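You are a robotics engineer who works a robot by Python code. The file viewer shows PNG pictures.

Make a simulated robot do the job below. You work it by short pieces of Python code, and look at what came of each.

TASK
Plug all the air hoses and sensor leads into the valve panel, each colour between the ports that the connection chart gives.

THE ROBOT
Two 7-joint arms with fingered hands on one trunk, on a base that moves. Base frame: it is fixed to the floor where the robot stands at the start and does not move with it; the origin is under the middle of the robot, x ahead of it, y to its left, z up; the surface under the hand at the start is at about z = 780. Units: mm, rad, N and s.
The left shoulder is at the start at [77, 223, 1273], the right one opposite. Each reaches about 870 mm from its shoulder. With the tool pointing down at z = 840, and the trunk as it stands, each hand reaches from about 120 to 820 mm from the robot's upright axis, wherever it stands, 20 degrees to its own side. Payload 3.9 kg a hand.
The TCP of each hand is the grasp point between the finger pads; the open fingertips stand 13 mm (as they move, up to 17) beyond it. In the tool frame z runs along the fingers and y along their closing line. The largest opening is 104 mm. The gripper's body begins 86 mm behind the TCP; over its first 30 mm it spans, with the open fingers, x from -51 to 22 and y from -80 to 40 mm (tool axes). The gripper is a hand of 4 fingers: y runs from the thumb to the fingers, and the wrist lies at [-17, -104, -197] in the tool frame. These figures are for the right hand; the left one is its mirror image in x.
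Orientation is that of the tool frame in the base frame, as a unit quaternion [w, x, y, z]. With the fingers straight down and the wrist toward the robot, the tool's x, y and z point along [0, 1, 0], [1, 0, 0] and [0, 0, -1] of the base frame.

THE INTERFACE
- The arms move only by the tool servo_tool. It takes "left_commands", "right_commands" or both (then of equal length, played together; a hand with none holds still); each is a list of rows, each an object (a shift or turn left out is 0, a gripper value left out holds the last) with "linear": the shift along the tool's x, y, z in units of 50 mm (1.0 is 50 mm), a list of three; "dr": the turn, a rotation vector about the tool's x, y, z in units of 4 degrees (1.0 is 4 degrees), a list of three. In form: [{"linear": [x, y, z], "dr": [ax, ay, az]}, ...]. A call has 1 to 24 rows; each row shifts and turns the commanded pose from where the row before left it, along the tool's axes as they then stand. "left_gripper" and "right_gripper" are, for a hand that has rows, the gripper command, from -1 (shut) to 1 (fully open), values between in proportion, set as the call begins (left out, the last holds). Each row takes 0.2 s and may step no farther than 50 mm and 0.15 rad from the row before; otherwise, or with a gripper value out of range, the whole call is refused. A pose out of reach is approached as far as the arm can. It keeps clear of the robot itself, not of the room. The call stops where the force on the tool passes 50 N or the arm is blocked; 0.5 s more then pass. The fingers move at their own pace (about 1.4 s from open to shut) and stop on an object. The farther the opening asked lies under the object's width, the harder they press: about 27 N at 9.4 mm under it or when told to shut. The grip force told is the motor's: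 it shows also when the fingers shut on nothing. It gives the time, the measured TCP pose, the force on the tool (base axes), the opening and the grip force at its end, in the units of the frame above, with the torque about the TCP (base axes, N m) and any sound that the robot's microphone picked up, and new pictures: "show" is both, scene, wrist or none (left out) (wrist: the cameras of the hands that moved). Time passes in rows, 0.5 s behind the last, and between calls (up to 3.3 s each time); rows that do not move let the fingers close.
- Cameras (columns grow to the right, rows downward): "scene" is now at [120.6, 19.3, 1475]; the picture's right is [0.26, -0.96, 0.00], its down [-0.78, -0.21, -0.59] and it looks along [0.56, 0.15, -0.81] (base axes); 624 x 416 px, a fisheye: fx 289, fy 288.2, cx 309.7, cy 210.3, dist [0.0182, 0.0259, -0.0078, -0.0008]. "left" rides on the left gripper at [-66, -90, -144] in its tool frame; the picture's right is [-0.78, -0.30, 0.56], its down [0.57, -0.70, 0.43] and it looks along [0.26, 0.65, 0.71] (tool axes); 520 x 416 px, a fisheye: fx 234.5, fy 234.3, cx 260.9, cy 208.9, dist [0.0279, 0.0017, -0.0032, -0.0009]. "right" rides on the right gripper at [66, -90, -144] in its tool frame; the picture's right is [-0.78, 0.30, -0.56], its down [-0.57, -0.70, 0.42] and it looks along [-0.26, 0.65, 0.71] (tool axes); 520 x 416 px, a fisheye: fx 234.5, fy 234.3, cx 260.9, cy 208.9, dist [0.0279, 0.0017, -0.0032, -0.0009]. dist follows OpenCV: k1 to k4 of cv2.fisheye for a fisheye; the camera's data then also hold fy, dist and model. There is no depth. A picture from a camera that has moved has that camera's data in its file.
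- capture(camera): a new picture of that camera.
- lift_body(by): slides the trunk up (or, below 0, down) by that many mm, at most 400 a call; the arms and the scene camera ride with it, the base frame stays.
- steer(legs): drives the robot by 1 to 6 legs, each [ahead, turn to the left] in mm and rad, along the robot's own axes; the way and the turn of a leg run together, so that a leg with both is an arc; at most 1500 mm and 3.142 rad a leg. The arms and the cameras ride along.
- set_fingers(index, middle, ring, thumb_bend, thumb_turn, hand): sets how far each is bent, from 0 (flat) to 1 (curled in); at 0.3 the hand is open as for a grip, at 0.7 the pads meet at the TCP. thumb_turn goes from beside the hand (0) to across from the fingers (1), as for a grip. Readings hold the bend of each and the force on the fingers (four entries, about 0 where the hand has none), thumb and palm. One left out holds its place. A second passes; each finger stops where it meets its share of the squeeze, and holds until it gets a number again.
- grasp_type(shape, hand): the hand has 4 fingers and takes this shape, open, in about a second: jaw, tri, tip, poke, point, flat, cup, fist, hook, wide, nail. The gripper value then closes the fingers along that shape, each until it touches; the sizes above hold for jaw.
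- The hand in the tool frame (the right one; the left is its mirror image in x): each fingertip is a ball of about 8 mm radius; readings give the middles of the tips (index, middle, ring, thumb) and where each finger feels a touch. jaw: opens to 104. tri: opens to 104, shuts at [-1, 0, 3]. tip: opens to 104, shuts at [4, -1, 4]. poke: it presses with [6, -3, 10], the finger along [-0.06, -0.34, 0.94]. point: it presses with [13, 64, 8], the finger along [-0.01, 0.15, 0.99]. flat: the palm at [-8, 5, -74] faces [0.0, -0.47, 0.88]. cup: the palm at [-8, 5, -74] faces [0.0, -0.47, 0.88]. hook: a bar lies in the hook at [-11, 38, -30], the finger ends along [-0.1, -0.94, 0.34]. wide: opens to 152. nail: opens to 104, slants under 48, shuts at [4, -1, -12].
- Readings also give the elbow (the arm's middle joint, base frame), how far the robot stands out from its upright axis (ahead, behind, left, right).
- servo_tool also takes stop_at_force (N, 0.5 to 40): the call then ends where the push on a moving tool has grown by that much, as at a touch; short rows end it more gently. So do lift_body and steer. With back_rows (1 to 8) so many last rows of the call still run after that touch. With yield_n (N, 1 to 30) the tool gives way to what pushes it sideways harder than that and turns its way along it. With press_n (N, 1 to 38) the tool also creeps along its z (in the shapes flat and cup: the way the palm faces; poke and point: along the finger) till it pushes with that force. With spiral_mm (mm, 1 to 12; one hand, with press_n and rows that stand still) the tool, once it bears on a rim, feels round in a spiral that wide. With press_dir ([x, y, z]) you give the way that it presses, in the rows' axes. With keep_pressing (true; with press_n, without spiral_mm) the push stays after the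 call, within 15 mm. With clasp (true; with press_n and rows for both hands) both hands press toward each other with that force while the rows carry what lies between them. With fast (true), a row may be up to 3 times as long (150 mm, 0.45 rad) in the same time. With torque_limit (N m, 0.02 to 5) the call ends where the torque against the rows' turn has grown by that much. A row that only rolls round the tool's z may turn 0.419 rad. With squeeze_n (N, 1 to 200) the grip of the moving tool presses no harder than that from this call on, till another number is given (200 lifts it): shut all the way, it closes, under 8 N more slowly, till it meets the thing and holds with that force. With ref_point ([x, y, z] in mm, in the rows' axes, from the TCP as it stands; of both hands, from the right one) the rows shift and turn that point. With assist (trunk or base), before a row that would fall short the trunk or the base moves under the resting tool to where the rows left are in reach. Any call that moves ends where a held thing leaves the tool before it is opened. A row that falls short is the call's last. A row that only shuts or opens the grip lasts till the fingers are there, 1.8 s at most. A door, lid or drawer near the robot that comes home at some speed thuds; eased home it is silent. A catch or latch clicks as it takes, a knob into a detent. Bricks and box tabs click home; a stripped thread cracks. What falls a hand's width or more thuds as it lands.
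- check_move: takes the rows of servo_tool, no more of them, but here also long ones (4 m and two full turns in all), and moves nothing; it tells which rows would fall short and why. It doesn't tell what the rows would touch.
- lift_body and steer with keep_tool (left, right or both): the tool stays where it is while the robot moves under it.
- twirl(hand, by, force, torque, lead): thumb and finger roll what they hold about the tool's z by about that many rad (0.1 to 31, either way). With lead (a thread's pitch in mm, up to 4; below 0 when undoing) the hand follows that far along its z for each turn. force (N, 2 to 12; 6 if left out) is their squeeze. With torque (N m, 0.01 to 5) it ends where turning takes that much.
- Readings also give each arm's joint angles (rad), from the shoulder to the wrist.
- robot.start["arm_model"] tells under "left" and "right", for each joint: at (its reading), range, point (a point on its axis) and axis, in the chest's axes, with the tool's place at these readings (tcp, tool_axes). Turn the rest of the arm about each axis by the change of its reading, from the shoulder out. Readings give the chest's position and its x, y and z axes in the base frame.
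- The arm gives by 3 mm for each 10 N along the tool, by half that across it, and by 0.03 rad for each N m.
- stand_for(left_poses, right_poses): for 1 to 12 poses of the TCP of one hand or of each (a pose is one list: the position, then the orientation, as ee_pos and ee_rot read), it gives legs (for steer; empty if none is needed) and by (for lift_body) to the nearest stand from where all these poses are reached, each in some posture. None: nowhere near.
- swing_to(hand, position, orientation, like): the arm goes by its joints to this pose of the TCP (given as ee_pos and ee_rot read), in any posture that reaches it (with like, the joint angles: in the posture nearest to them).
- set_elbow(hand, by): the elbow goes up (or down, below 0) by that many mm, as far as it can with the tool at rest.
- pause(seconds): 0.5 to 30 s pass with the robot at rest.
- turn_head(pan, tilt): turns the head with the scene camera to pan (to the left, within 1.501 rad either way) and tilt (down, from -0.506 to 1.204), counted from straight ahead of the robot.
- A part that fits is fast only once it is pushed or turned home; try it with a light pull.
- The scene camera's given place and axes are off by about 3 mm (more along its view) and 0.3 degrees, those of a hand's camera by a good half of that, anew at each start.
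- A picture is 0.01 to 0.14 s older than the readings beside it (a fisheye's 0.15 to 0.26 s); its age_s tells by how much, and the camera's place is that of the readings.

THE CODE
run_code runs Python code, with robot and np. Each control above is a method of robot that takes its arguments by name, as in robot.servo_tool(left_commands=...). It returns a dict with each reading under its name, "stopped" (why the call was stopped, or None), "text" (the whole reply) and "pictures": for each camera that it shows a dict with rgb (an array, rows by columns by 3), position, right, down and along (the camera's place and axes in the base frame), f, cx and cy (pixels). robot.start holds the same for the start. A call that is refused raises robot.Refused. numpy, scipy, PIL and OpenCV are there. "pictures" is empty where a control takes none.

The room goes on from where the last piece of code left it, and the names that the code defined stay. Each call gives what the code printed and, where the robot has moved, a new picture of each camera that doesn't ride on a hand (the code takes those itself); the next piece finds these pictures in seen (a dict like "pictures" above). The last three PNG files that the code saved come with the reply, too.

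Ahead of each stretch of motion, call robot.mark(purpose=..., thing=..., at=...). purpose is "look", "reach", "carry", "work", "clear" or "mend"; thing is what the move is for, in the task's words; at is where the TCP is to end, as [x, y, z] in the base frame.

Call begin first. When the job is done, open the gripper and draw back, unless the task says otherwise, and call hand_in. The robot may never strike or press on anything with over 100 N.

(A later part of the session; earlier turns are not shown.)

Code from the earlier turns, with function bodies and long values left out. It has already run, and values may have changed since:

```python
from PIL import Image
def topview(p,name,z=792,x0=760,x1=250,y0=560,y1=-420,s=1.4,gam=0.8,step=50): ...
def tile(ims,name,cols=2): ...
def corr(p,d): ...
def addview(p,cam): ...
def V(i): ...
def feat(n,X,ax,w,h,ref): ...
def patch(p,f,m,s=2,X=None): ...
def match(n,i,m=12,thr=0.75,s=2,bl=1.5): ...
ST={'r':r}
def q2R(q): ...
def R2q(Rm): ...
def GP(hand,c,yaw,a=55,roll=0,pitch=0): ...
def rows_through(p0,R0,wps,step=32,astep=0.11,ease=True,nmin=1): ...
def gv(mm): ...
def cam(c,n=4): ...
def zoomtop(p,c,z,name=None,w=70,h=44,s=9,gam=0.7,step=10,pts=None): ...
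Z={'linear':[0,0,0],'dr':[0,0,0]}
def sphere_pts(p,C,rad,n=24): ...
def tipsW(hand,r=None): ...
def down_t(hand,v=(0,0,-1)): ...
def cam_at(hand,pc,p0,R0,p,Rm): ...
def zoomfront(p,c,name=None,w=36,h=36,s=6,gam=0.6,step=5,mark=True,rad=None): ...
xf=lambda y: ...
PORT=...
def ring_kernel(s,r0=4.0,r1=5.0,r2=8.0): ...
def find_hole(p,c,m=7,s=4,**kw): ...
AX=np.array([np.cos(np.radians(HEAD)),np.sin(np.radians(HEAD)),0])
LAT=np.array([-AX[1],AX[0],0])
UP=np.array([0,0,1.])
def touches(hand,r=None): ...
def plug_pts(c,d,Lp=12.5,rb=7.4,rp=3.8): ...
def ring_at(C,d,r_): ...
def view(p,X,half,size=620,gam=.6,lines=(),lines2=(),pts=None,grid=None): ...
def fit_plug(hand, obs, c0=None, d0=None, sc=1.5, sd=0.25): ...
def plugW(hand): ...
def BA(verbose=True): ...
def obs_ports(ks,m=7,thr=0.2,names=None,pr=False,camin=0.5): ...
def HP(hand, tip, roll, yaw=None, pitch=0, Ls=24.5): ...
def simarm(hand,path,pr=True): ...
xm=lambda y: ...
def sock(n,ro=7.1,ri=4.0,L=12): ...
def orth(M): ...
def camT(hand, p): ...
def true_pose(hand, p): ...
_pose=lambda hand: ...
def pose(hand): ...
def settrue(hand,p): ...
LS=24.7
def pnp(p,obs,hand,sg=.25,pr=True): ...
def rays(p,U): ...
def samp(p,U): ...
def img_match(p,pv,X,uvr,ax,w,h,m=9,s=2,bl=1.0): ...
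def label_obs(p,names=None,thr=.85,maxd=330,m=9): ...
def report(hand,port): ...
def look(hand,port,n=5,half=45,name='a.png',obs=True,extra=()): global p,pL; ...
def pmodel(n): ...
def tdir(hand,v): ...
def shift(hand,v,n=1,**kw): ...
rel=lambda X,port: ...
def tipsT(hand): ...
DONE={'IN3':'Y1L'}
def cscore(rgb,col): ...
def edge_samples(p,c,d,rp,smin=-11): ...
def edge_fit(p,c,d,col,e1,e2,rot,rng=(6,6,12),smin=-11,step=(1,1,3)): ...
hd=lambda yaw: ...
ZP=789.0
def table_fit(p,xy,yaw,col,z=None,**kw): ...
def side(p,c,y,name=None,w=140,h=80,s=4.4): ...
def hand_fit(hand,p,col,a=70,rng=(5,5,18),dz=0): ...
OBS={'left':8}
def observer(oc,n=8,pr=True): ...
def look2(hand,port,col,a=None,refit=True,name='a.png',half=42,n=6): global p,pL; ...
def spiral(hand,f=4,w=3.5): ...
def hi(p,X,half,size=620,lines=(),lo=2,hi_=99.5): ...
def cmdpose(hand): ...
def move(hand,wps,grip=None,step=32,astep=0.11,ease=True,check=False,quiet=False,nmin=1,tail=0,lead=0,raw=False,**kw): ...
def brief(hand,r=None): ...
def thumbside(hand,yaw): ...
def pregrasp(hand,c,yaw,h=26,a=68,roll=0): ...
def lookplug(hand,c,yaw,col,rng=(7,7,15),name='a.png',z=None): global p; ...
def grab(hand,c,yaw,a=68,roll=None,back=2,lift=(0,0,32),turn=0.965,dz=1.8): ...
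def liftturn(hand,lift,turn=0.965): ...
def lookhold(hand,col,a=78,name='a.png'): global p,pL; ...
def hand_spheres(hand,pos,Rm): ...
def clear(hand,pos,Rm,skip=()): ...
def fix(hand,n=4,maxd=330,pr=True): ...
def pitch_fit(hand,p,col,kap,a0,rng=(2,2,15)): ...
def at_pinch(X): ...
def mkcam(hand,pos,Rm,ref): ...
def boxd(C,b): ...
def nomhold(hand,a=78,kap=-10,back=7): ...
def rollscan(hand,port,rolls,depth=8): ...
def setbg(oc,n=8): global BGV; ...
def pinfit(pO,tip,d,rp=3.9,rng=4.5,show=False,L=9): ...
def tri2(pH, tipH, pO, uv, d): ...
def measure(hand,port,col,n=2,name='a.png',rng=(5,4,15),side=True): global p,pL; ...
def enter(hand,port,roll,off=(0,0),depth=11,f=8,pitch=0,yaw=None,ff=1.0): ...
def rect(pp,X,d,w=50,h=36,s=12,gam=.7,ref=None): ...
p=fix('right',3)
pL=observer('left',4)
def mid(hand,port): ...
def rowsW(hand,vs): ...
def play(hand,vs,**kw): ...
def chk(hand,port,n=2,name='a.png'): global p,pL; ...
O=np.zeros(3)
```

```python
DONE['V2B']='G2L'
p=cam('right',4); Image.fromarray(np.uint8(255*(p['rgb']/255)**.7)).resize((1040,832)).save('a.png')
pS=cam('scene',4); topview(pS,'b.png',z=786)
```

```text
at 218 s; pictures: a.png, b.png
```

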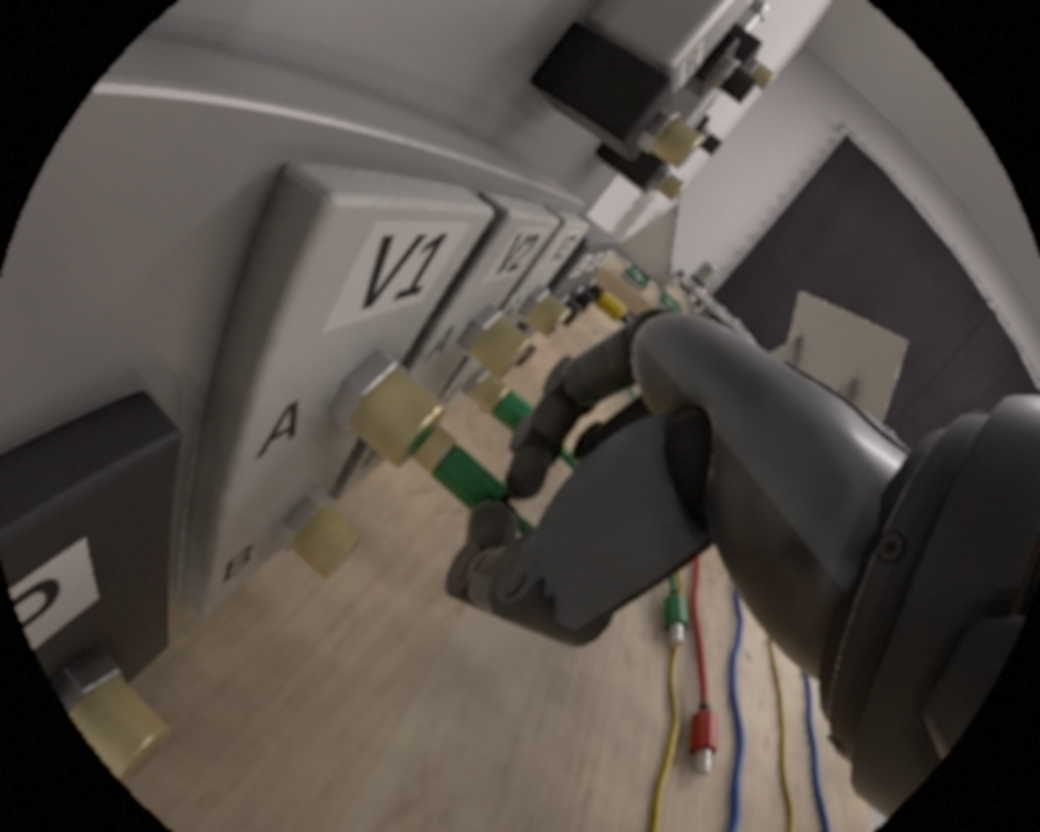

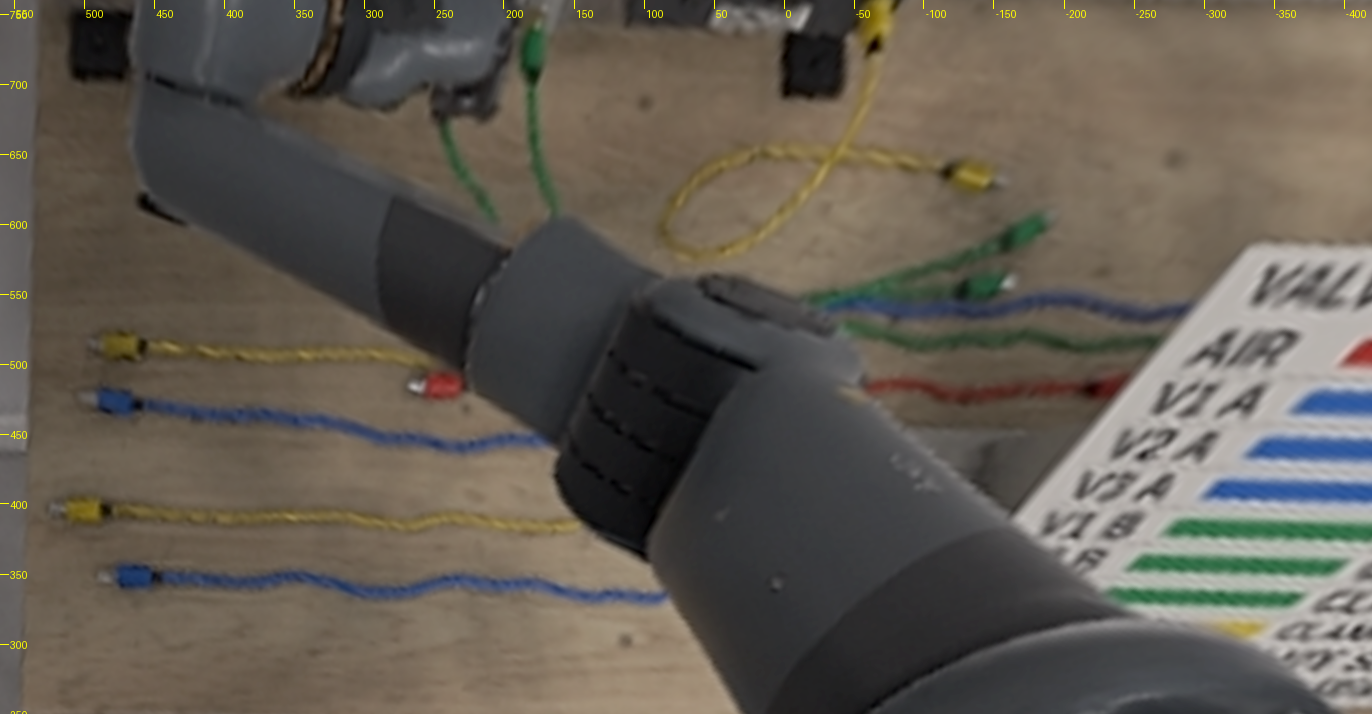

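```python
p0,R0=pose('right'); pc,_=cmdpose('right')
def release(hand,then,up=(-30,0,26),**kw):
    p0,R0=pose(hand)
    return move(hand,[(p0+[-5,0,0],R0),(p0+np.array(up,float),R0)]+then,grip=26,lead=2,**kw)
T=pregrasp('right',np.array([532,150,ZP]),85,h=55)
_,path=rows_through(p0,R0,[(p0+[-30,0,26],R0),GP('right',[580,215,880],35,68,-5),T]); simarm('right',path)
print([clear('right',*t,skip=['V2B'])[0] for t in path])
```

```text
sim: maxerr 0.000 minchart 74 endchart 74 margin 0.07 q [ 0.25  1.27 -1.    1.92  0.28 -0.54  1.71] elb [ 149.  -70. 1174.] wrist [ 416.   91. 1015.]
[(19.5, 'cam', 'cOUT'), (29.1, 'cam', 'cOUT'), (43.6, 'iDIP', 'V3Bhose'), (41.1, 'iDIP', 'V3Bhose'), (38.4, 'iDIP', 'V3Bhose'), (37.2, 'iDIP', 'V3Bhose'), (38.5, 'iDIP', 'V3Bhose'), (41.2, 'iDIP', 'V3Bhose'), (43.8, 'iDIP', 'V3Bhose'), (46.2, 'iDIP', 'V3Bhose'), (48.8, 'iDIP', 'V3Bhose'), (51.7, 'iDIP', 'V3Bhose'), (55.3, 'iDIP', 'V3Bhose'), (59.5, 'iDIP', 'V3Bhose'), (64.5, 'iDIP', 'V3Bhose'), (68.2, 'iDIP', 'V3Bhose'), (70.0, 'iDIP', 'V3Bhose')]
at 218 s; pictures: none, as the robot has not moved
```

```python
robot.mark(purpose='clear',thing='green hose plug in V2B',at=(p0+[-30,0,26]).round().tolist())
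r=move('right',[(p0+[-6,0,0],R0)],grip=26,tail=1,quiet=True)
T=pregrasp('right',np.array([530,165,ZP]),75,h=55)
robot.mark(purpose='reach',thing='third green hose plug',at=T[0].round().tolist())
r=move('right',[(p0+[-26,0,28],R0),GP('right',[585,220,885],30,68,-5),T],step=24,astep=.125)
p=fix('right',4); zoomtop(p,np.array([540,160,0]),785,w=330,h=220,s=3.4,step=20).save('a.png')
```

```text
t 222.7 pinch [525.4, 166.5, 844.0] F [-0.6, -0.2, -0.4] tips [9.2, 20.4, -11.5] [-0.4, -21.6, -12.9] ff [0.0, 0.0, 0.1, 0.1, 0.1, 0.1] q [0.18, 1.18, -0.93, 1.96, 0.15, -0.74, 1.87] elb [144.0, -58.0, 1147.0]
   err [ 1.3 -0.1 -0. ] [-0.2 -0.2  0.1]
['Pl', 'V1l', 'V2l', 'V3l', 'IN1l', 'IN2l', 'IN3l', 'k3'] pnp n=8 [-0.21  0.06  0.16] [ 0.1 -2.6  1.1] res [0.3 0.1 0.2 0.2 0.3 0.2 0.2 0.7]
true-reading [ 2.   0.5 -0.1] [ 0.12  0.28 -0.18]
at 223 s; pictures: scene, a.png
```

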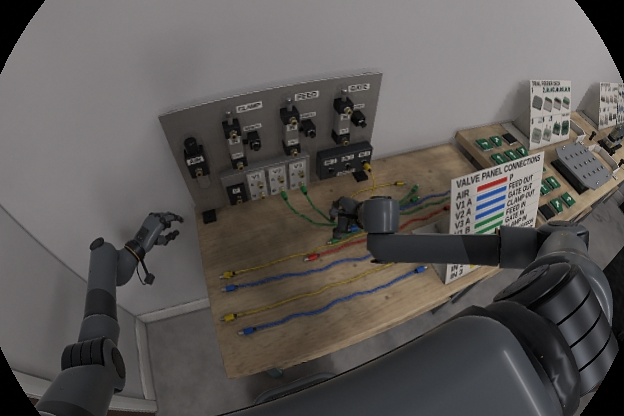

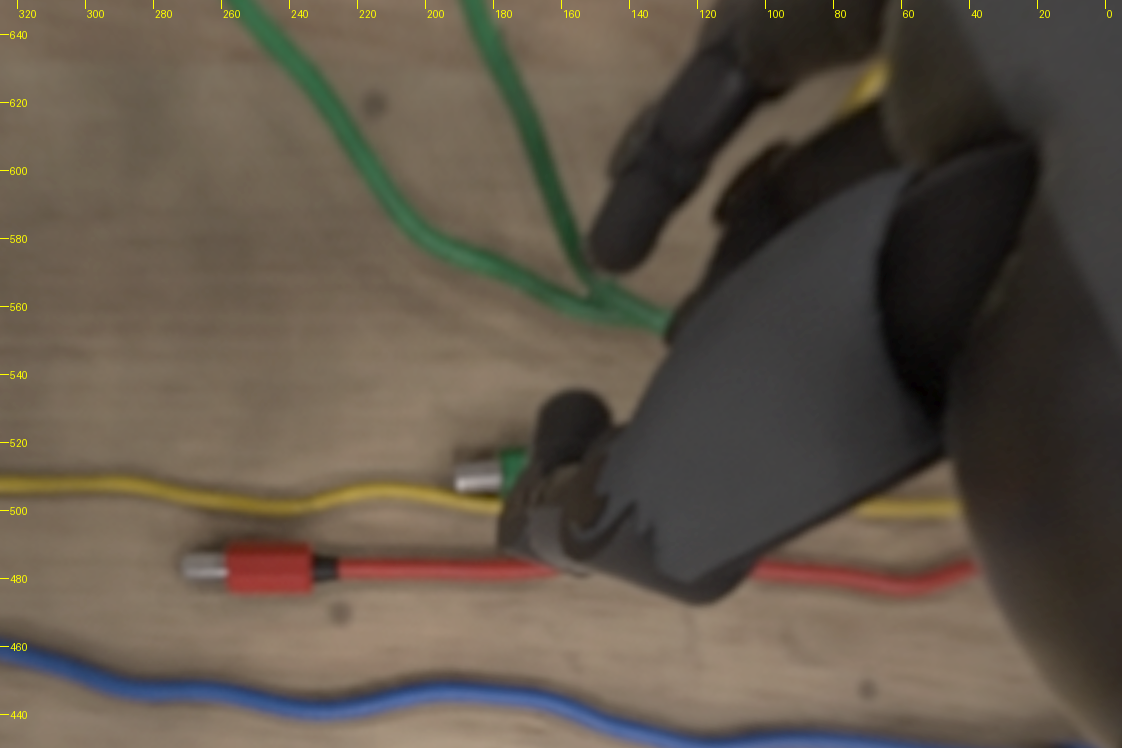

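```python
pS=cam('scene',12); topview(pS,'a.png',z=786,x0=700,x1=400,y0=320,y1=-260,s=2.3,step=20)
pL=observer('left',8); view(pL,np.array([530,120,790.]),45,size=720).save('b.png')
```

```text
observer shift [ 0.15 -0.46]
at 223 s; pictures: a.png, b.png
```

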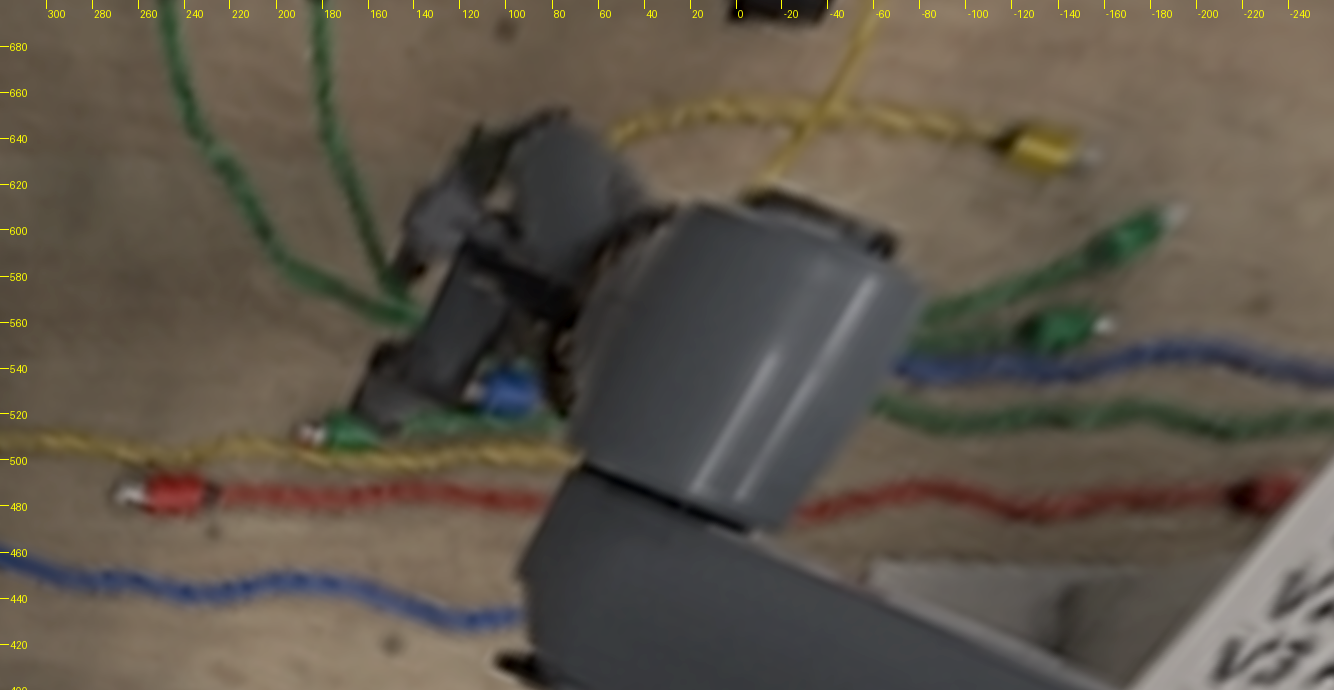

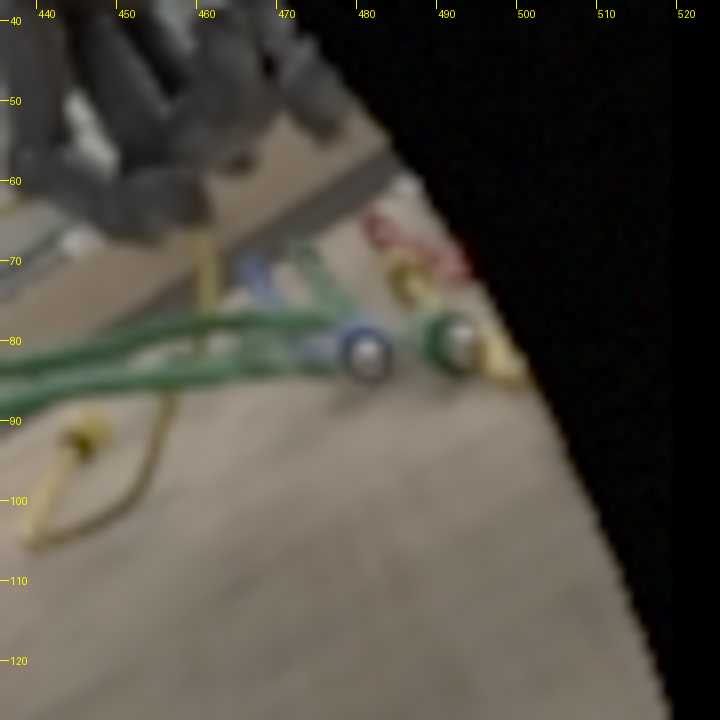

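```python
c=np.array([510,167,ZP]); yaw=90
T=GP('right',c-4*hd(yaw)+[1,0,22],yaw,68,5)
_,path=rows_through(*pose('right'),[T,GP('right',c-4*hd(yaw),yaw,68,5)]); simarm('right',path)
robot.mark(purpose='reach',thing='third green hose plug',at=GP('right',c-4*hd(yaw),yaw,68,5)[0].round().tolist())
r=move('right',[T],step=12,astep=.09)
c,yaw=lookplug('right',c,yaw,'G')
```

```text
sim: maxerr 0.000 minchart 67 endchart 67 margin 0.55 q [ 0.29  1.19 -1.1   1.81  0.38 -0.49  1.56] elb [ 165.  -57. 1153.] wrist [420.  94. 968.]
t 224.2 pinch [510.4, 161.9, 810.7] F [-0.3, -0.4, -0.6] tips [9.2, 20.4, -11.5] [-0.4, -21.6, -12.9] ff [0.1, 0.0, 0.1, 0.1, 0.1, 0.0] q [0.3, 1.24, -1.09, 1.88, 0.41, -0.51, 1.56] elb [164.0, -65.0, 1172.0]
   err [-0.5 -1.2 -0.3] [-0.2 -0.2  0.3]
true-reading [0.9 1.2 1.4] [ 0.29 -0.33 -0.68]
plug [509.9 166.9 789. ] yaw 95.5 score 25.4 [-0.1  0.1  5.5]
at 224 s; pictures: scene, a.png
```

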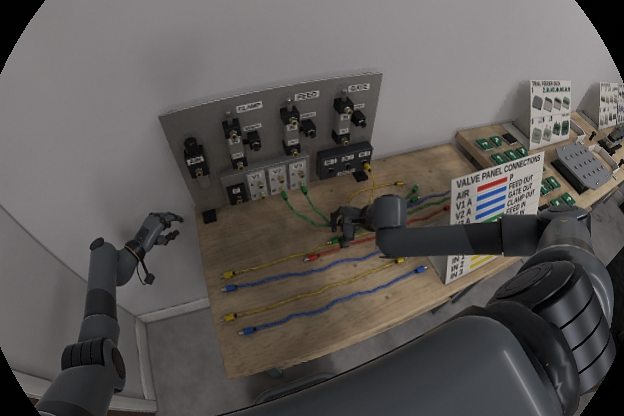

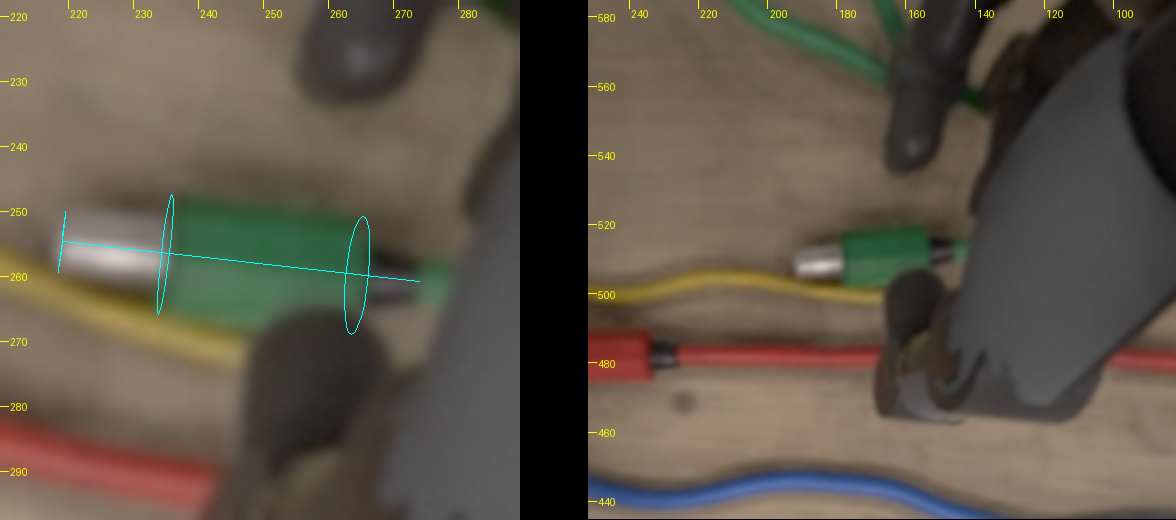

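```python
cc=c-4*hd(yaw)+[3,0,0]
r=move('right',[GP('right',cc+[0,0,5],yaw,72,5)],step=7,quiet=True)
r=robot.servo_tool(right_commands=[Z]*2,press_n=2.5,press_dir=tdir('right',-UP)); ST['r']=r; brief('right'); print([t.round(1) for t in tipsW('right')])
r=robot.servo_tool(right_commands=[Z]*4,right_gripper=-1,squeeze_n=12); ST['r']=r; brief('right'); print(r['right_grip_width'],[t.round(1) for t in tipsW('right')])
c,yaw=lookplug('right',cc+4*hd(yaw),yaw,'G')
```

```text
t 226.1 pinch [509.9, 162.1, 792.4] F [-0.18, 0.12, 0.69] tips [8.9, 20.5, -11.3] [-0.4, -21.6, -12.9] ff [0.0, 0.1, 0.1, 0.0, 0.0, 0.0] q [0.39, 1.22, -1.2, 1.82, 0.44, -0.49, 1.45] elb [181.0, -57.0, 1169.0]
[array([532.5, 164. , 788.9]), array([490. , 158.6, 794.5])]
t 228.2 pinch [509.8, 162.2, 792.9] F [-0.06, 0.19, 1.38] tips [7.4, 8.7, -11.5] [-0.2, -16.1, -13.0] ff [9.3, 0.0, 0.0, 0.0, 8.6, 0.0] q [0.39, 1.22, -1.2, 1.82, 0.44, -0.49, 1.45] elb [180.0, -56.0, 1169.0]
   > right_touch: [[5.6, 4.0, -7.3], -, -, [0.8, -10.7, -8.6]]
6.6 [array([520.6, 163.7, 791.1]), array([495.4, 158.4, 794.3])]
true-reading [0.9 1.3 0.2] [ 0.16  0.01 -0.02]
plug [506.1 166.6 789. ] yaw 98.4 score 25.0 [0.3 6.7 2.9]
at 228 s; pictures: scene, a.png
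```

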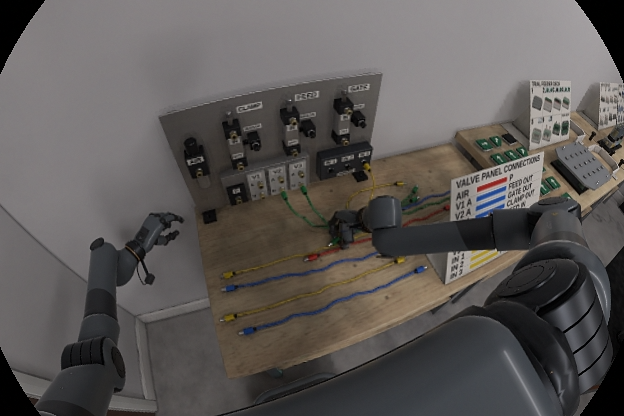

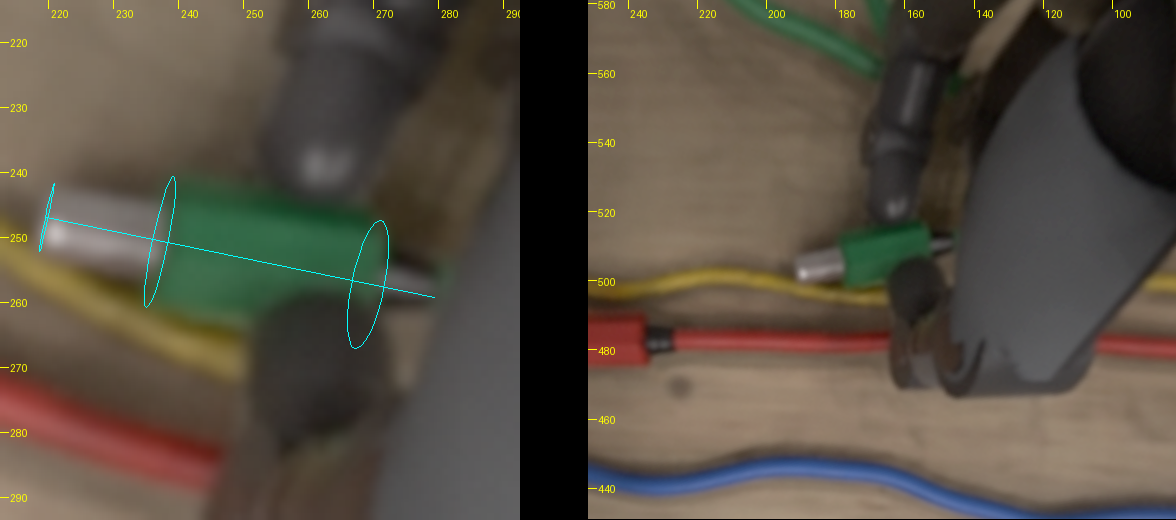

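```python
cd=np.array([556,262,ZP]); yd=78
robot.mark(purpose='carry',thing='third green hose plug, out of the bunch',at=GP('right',cd,yd,68)[0].round().tolist())
r=move('right',[GP('right',[522,176,ZP+7],92,71,3),GP('right',[546,215,ZP+8],84,70,1),GP('right',cd+[0,0,4],yd,68,-1)],step=16)
c,yaw=lookplug('right',cd+4*hd(yd),yd,'G')
```

```text
t 230.7 pinch [553.6, 258.7, 792.9] F [-0.2, -2.5, 3.8] tips [8.4, 7.8, -10.8] [-0.8, -14.9, -13.2] ff [10.9, 0.1, 0.1, 0.1, 10.7, 0.1] q [0.29, 0.84, -1.03, 1.73, 0.02, -0.81, 1.84] elb [184.0, 2.0, 1079.0]
   > right_touch: [[4.7, 4.1, -6.6], -, -, [1.1, -9.7, -7.9]]
   err [-2.4 -3.4 -0.1] [-0.1 -0.  -0.2]
true-reading [ 1.7 -0.6  1.3] [-0.04  0.    0.08]
plug [552.8 262.4 789. ] yaw 81.8 score 23.4 [-4.2  3.2  3.8]
at 231 s; pictures: scene, a.png
```

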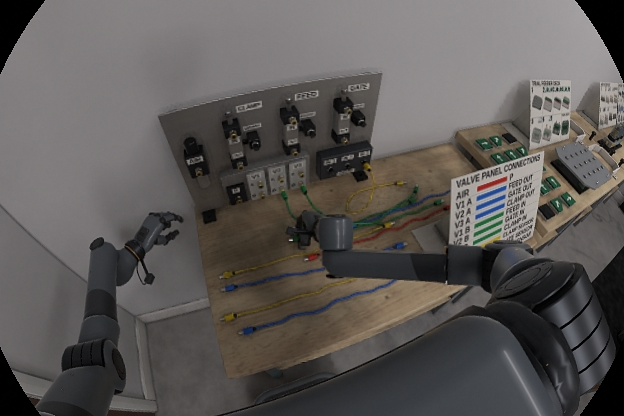

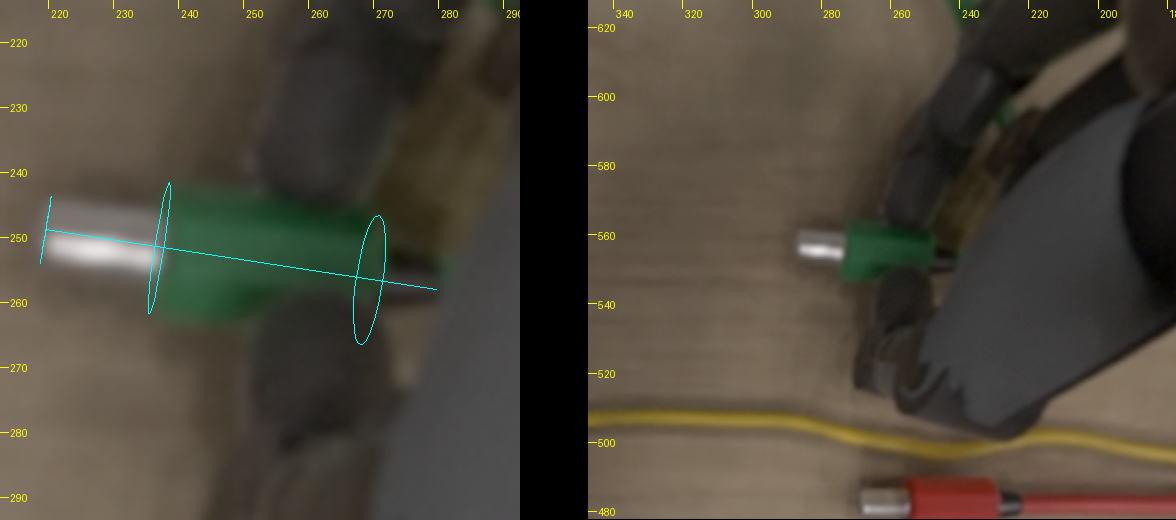

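```python
def grab(hand,c,yaw,a=68,roll=None,back=6,dz=1.2,grip=None,sq=200,maxz=4):
    sg=1 if hand=='right' else -1; roll=-1*sg if roll is None else roll
    r=move(hand,[GP(hand,np.array(c)-back*hd(yaw)+[0,0,dz],yaw,a,roll)],step=7,quiet=True,grip=grip,lead=2 if grip else 0,raw=bool(grip))
    r=robot.servo_tool(**{hand+'_commands':[Z]*2},press_n=3,press_dir=tdir(hand,-UP)); ST['r']=r
    zt=[round(t[2],1) for t in tipsW(hand)]; print('down: tips z',zt,'F',r[hand+'_force'])
    if max(zt)>c[2]+maxz: print('tips too high'); return False
    r=robot.servo_tool(**{hand+'_commands':[Z]*4,hand+'_gripper':-1},squeeze_n=sq); ST['r']=r
    print('closed: w',r[hand+'_grip_width'],r[hand+'_finger forces'],r.get(hand+'_touch'))
    return r[hand+'_grip_width']>4
nomhold('right',82,-13,5)
rollscan('right','V1B',[-10,-5,0,5]); setbg('left')
ok=grab('right',c,yaw,grip=19)
```

```text
V1B -10 [(-0.6, 'cam', 'air'), (6.0, 'cam', 'AIR'), (11.7, 'iPIP', 'V2A')] err 0.000 chart 132 margin 0.29
V1B -5 [(2.5, 'cam', 'air'), (10.6, 'cam', 'AIR'), (11.8, 'iPIP', 'V2A')] err 0.000 chart 131 margin 0.30
V1B 0 [(10.5, 'cam', 'air'), (10.9, 'mPIP', 'V2Bplug'), (12.0, 'iprox', 'V2A')] err 0.000 chart 131 margin 0.33
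V1B 5 [(7.5, 'mPIP', 'V2Bplug'), (9.9, 'iprox', 'V2A'), (10.3, 'cam', 'ccyl')] err 0.000 chart 131 margin 0.36
observer shift [-0.16  0.06]
down: tips z [np.float64(787.4), np.float64(788.3)] F [0.0, -0.8, 3.2]
closed: w 9.4 [23.4, 0.0, 0.1, 0.1, 26.4, 0.0] [[5.7, 6.0, -12.9], None, None, [0.0, -8.2, -12.6]]
at 236 s; pictures: scene
```

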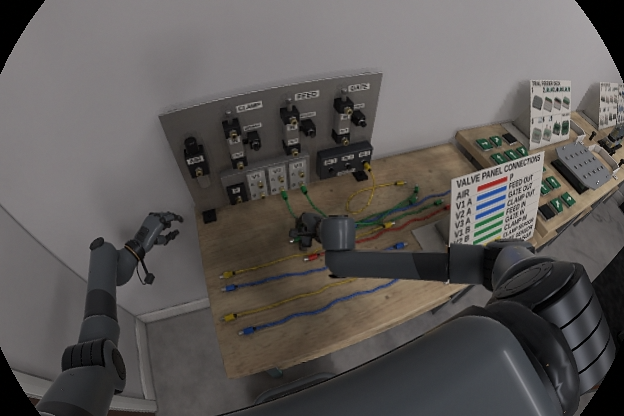

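```python
ROLL=0; PT='V1B'
T=HP('right',PORT[PT]-10*AX,ROLL,Ls=LS,pitch=2)
robot.mark(purpose='carry',thing='green hose plug to V1B',at=T[0].round().tolist())
ok=liftturn('right',(2,12,22))
if ok:
    path=[HP('right',PORT[PT]-62*AX+[0,16,-12],ROLL*.7,yaw=32,Ls=LS),T]
    r=move('right',path,step=20,astep=.135)
    measure('right',PT,'G')
```

```text
t 238.1 pinch [554.0, 271.1, 810.4] F [0.05, 0.04, -0.2] tips [8.0, 9.7, -11.0] [13.5, -16.5, -13.3] ff [10.7, 0.1, 0.0, 0.0, 10.6, 0.0] q [0.31, 0.87, -1.03, 1.78, 0.08, -0.82, 1.78] elb [190.0, -2.0, 1080.0]
   > right_touch: [[9.5, 5.0, -10.5], -, -, [11.1, -9.6, -13.7]]
t 240.8 pinch [638.2, 315.9, 847.9] F [0.0, -0.1, -0.9] tips [8.0, 9.7, -11.0] [13.5, -16.5, -13.3] ff [10.4, 0.1, 0.1, 0.1, 10.4, 0.0] q [0.69, 0.2, -0.94, 1.15, 0.07, -1.73, 2.31] elb [295.0, 188.0, 1063.0]
   > right_touch: [[9.1, 4.9, -11.9], -, -, [11.7, -9.9, -12.8]]
   err [-2.1 -0.7  3.1] [ 0.  -0.3  0.2]
true-reading [ 1.4 -1.3 -0.3] [-0.19 -0.11 -0.07]
handfit score 10.4 [0.3 0.9 0.1] tip [-10.4  -1.2   2.5]
pinfit rms 7.5 (median 8.5) uv [385.3 110.5] shift px -1.3 0.3 [  0.9  54.8 -10.8]
side: t 0.5 tip [-10.3  -1.5   2.1]
hold c [ 14.3  -3.8 -11.7] a 81.3 kappa -13.6 back 3.5 tipT [38.   1.9 -7.9]
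tip rel. mouth: along -10.3 left -1.5 up 2.1 | yaw -0.4 pitch 1.7
at 242 s; pictures: scene, a.png
```

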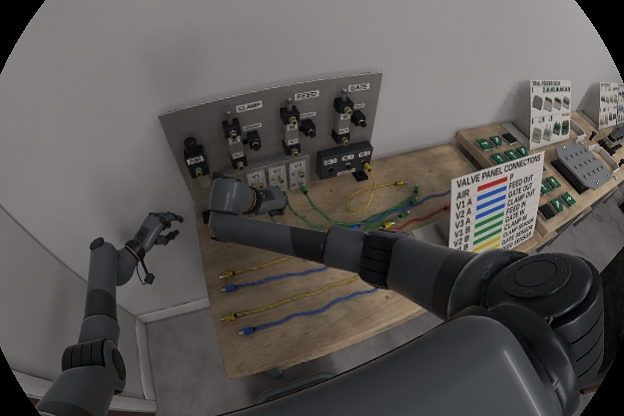

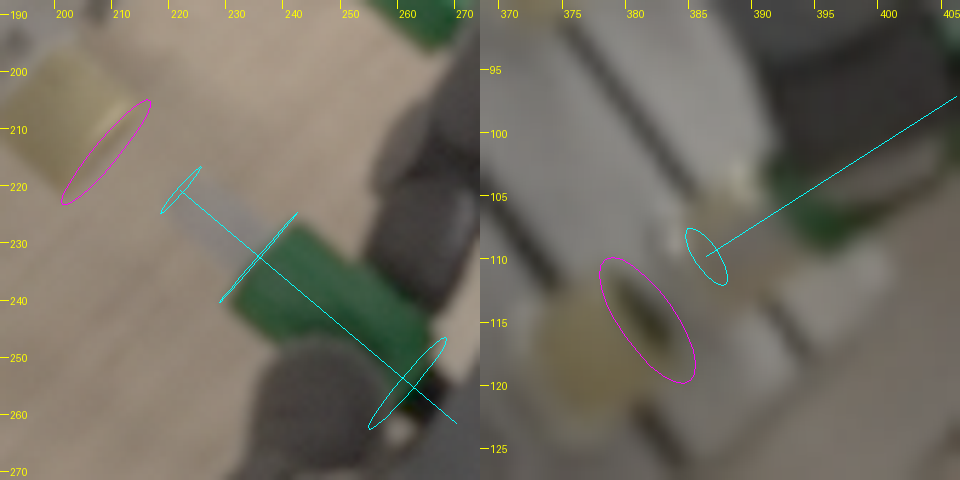

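```python
def near(hand,port,roll,along=-2.,pitch=1.5,off=(0,0),yaw=None):
    o=off[0]*LAT+off[1]*UP
    r=move(hand,[HP(hand,PORT[port]+o+along*AX,roll,Ls=LS,pitch=pitch,yaw=yaw)],step=4.5,astep=.04,ease=False,quiet=True)
    fine(hand,port)
def fine(hand,port,n=4,name='a.png'):
    global p,pL
    oc='left' if hand=='right' else 'right'; p=fix(hand,n,pr=False); X=PORT[port]; ims=[rect(p,X,AX,w=44,h=30,s=12)]
    if oc in OBS: pL=observer(oc,2*n,pr=False); ims.append(rect(pL,X,AX,w=44,h=30,s=12,gam=.55))
    tile(ims,name); report(hand,port)
    for q in [p]+([pL] if oc in OBS else []):
        v=X-q['position']; nn=np.cross(AX,v); nn/=np.linalg.norm(nn); nn*=np.sign(nn[2]); print('pic up = left %.2f up %.2f'%(nn@LAT,nn[2]))
    print('F',ST['r'][hand+'_force'])
near('right',PT,ROLL)
```

```text
true-reading [-0.8 -1.1 -0.6] [-0.13 -0.18  0.03]
tip rel. mouth: along -2.4 left 0.5 up -1.2 | yaw -0.3 pitch 1.2
pic up = left -0.83 up 0.56
pic up = left -0.01 up 1.00
F [-0.1, 0.1, -0.5]
at 247 s; pictures: scene, a.png
```

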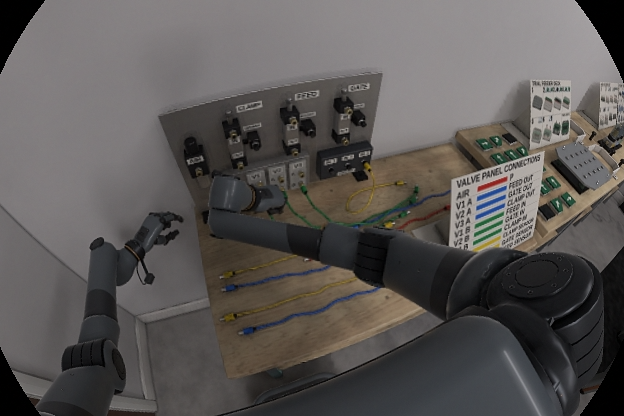

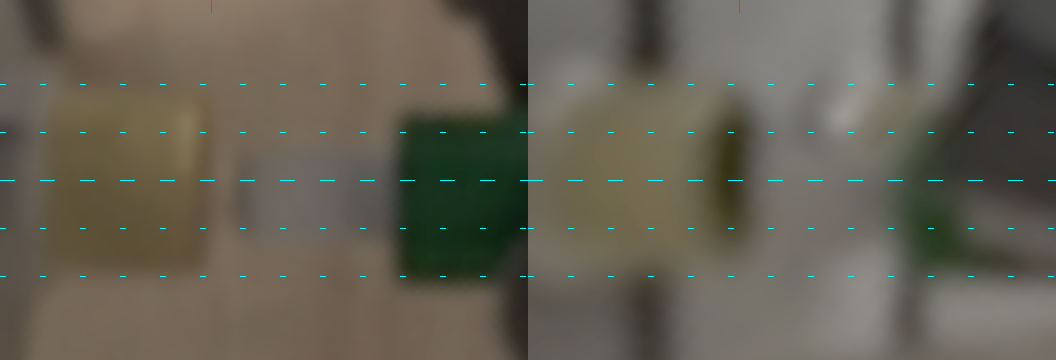

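```python
robot.mark(purpose='work',thing='green hose plug into V1B',at=(pose('right')[0]+15*AX).round().tolist())
r=play('right',[-.8*LAT+1.1*UP,1.5*AX,2.5*AX,3*AX+.2*UP,3*AX+.3*UP,3*AX+.3*UP])
chk('right',PT)
```

```text
t 249.1 pinch [658.2, 316.2, 844.6] F [-9.2, -0.4, 1.0] tips [8.1, 9.2, -11.9] [11.8, -16.2, -13.1] ff [12.6, 0.0, 0.0, 0.0, 12.5, 0.1] q [0.75, 0.16, -0.93, 1.03, 0.1, -1.66, 2.29] elb [309.0, 202.0, 1074.0]
   > right_touch: [[8.9, 5.4, -12.6], -, -, [11.5, -10.1, -13.1]]
true-reading [-2.2 -1.5  0.2] [-0.04  0.06 -0.02]
tips [array([-19.4, -13.2,  -2.5]), array([-21.9,  12.3,  -0.6])] mid [-20.6  -0.4  -1.6]
at 249 s; pictures: scene, a.png
```

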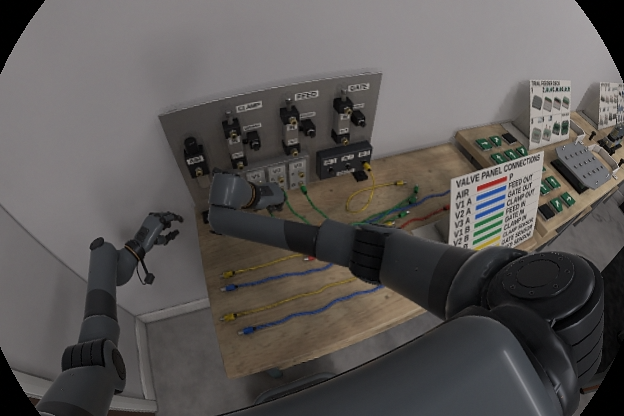

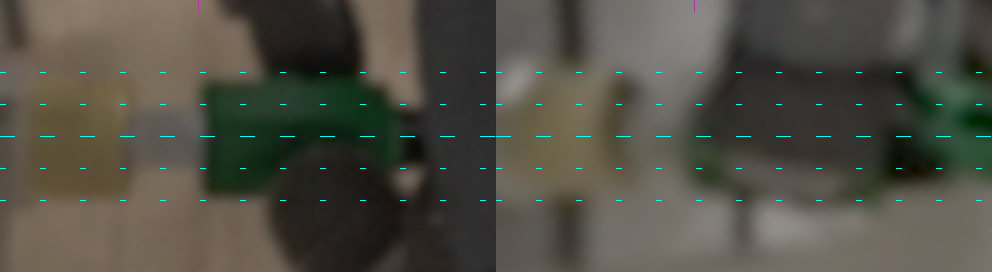

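```python
r=play('right',[2*AX+.7*UP+.4*LAT]*2)
chk('right',PT)
```

```text
t 249.7 pinch [659.9, 316.2, 845.9] F [-10.7, -1.8, 0.1] tips [8.1, 9.2, -11.9] [11.8, -16.2, -13.1] ff [13.1, 0.0, 0.1, 0.0, 12.6, 0.0] q [0.76, 0.16, -0.93, 1.01, 0.1, -1.66, 2.29] elb [307.0, 202.0, 1072.0]
   > right_touch: [[8.9, 4.6, -12.2], -, -, [11.1, -9.9, -13.3]]
true-reading [-0.9 -1.8 -0.7] [ 0.25 -0.13  0.04]
tips [array([-17.8, -13.2,  -1.1]), array([-20.2,  12.3,   0.6])] mid [-19.   -0.4  -0.3]
at 250 s; pictures: scene, a.png
```

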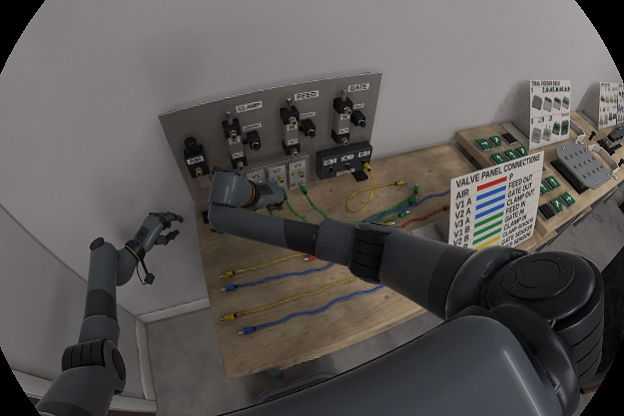

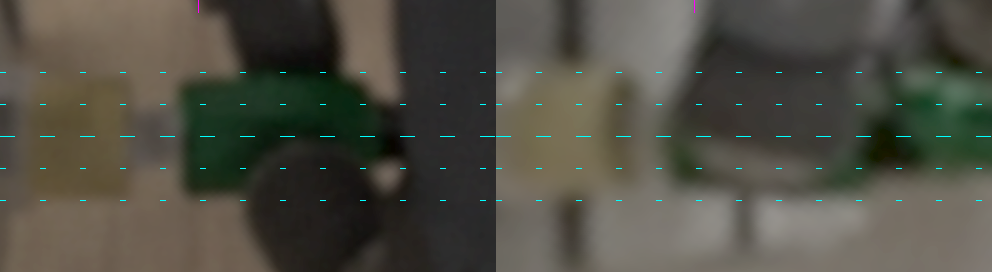

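```python
def slideback(hand,port,gap=6.5):
    m=mid(hand,port); F=-np.array(ST['r'][hand+'_force'])@AX; un=max(F,0)*.42
    L=m[0]+gap+31.3
    r=play(hand,[-un*AX,O]+[-L/4*AX]*4,squeeze_n=1); print('mid',mid(hand,port).round(1)); return r
def home(hand,port,push=21,lat=0,up=0,ff=3):
    m=mid(hand,port); v=(lat-m[1])*LAT+(up-m[2])*UP
    r=play(hand,[v*.7,O]+[push/4*AX+ff/4*UP]*4+[O],squeeze_n=200); chk(hand,port); return r
slideback('right',PT,6.3); r=home('right',PT)
```

```text
t 251.6 pinch [640.8, 317.0, 844.8] F [-0.5, 0.6, 0.5] tips [8.1, 7.7, -11.9] [12.6, -14.0, -14.0] ff [0.2, 0.0, 0.0, 0.2, 0.1, 0.0] q [0.69, 0.19, -0.92, 1.13, 0.06, -1.72, 2.3] elb [297.0, 187.0, 1060.0]
   > stopped in row 6 (right hand): the held thing left the tool; the commanded pose is now the measured one
mid [-37.7  -0.4  -0.8]
t 253.3 pinch [652.6, 315.8, 848.7] F [-18.0, -3.5, 0.5] tips [7.9, 7.7, -12.8] [13.1, -16.2, -12.7] ff [16.8, 0.0, 0.0, 0.0, 2.7, 0.1] q [0.74, 0.16, -0.92, 1.05, 0.08, -1.69, 2.28] elb [305.0, 203.0, 1069.0]
   > right_touch: [[12.1, 2.9, -6.9], -, -, [15.5, -10.3, -7.9]]
   > heard: snap
true-reading [ 0.  -0.9 -0.3] [-0.02 -0.26 -0.12]
tips [array([-25.8, -12.4,   2.5]), array([-26.2,  12. ,   3.3])] mid [-26.   -0.2   2.9]
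at 253 s; pictures: scene, a.png
```

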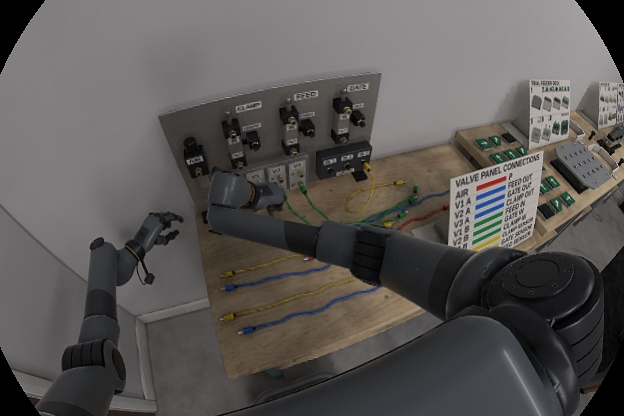

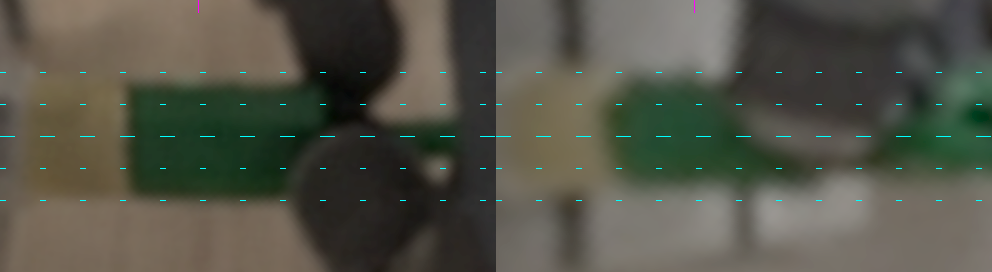

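```python
DONE['V1B']='G3L'
pS=cam('scene',8); topview(pS,'a.png',z=786,x0=700,x1=380,y0=340,y1=-300,s=2,step=20)
```

```text
at 253 s; pictures: a.png
```

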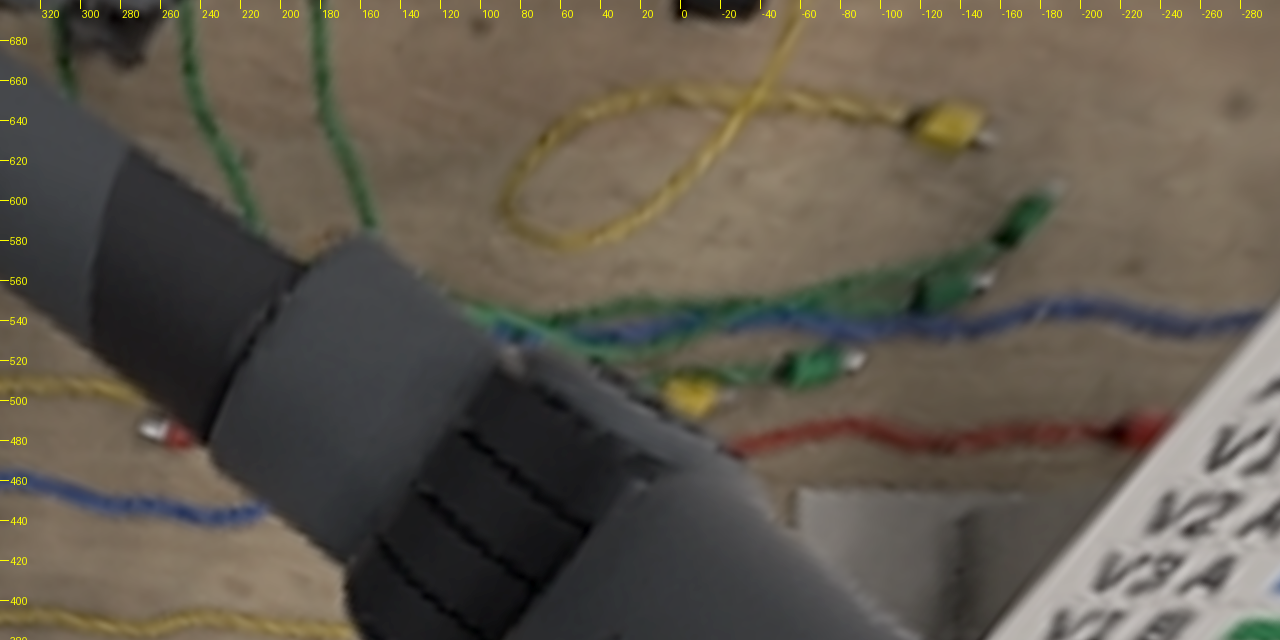

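```python
p0,R0=pose('right')
for yw in (90,78,66):
    T=GP('right',[528,98,ZP+40],yw,72,0)
    _,path=rows_through(p0,R0,[(p0+[-30,0,26],R0),GP('right',[580,230,885],30,68,-5),T,GP('right',[528,98,ZP+4],yw,72,0)]); simarm('right',path)
```

```text
sim: maxerr 0.000 minchart 31 endchart 31 margin 0.19 q [ 0.19  1.19 -0.94  1.72  0.39 -0.42  1.4 ] elb [ 141.  -61. 1149.] wrist [423.  41. 968.]
  sim: maxerr 0.000 minchart 52 endchart 52 margin 0.19 q [ 0.1   1.12 -0.84  1.74  0.22 -0.58  1.63] elb [ 126.  -52. 1128.] wrist [414.  64. 968.]
  sim: maxerr 0.000 minchart 72 endchart 72 margin 0.19 q [ 0.06  1.05 -0.79  1.77  0.11 -0.76  1.82] elb [ 119.  -42. 1110.] wrist [409.  89. 968.]
at 253 s; pictures: none, as the robot has not moved
```

```python
def letgo(hand,thing,back=7):
    p0,R0=pose(hand); robot.mark(purpose='clear',thing=thing,at=(p0-back*AX).round().tolist())
    play(hand,[-back/2*AX]*2,**{hand+'_gripper':gv(26)}); return p0,R0
p0,R0=letgo('right','green hose plug in V1B')
T=GP('right',[529,100,ZP+30],80,74,0)
robot.mark(purpose='reach',thing='first blue hose plug',at=T[0].round().tolist())
r=move('right',[(p0+[-22,0,30],R0),GP('right',[585,235,890],30,70,0),GP('right',[535,125,862],72,74,0),T],step=26,astep=.135)
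c,yaw=lookplug('right',np.array([528,100,ZP]),90,'B')
```

```text
t 254.2 pinch [651.4, 317.7, 848.2] F [-8.5, -0.7, -1.4] tips [8.5, 10.0, -12.8] [12.8, -19.7, -13.8] ff [9.0, 0.1, 0.0, 0.0, 0.0, 0.1] q [0.73, 0.16, -0.92, 1.07, 0.08, -1.69, 2.28] elb [305.0, 198.0, 1069.0]
   > right_touch: [[12.4, 5.3, -6.5], -, -, -]
t 257.7 pinch [530.6, 99.5, 820.0] F [0.6, 1.1, 0.2] tips [8.3, 19.9, -11.9] [1.3, -22.2, -12.2] ff [0.0, 0.0, 0.0, 0.0, 0.0, 0.0] q [0.05, 1.14, -0.74, 1.83, 0.28, -0.66, 1.51] elb [123.0, -55.0, 1132.0]
   err [ 1.7 -0.5  1. ] [-0.  -0.2 -0. ]
true-reading [ 0.9 -0.1 -0.3] [0.01 0.07 0.07]
plug [525.7  99.9 789. ] yaw 90.1 score 30.1 [-0.1  2.3  0.1]
at 258 s; pictures: scene, a.png
```

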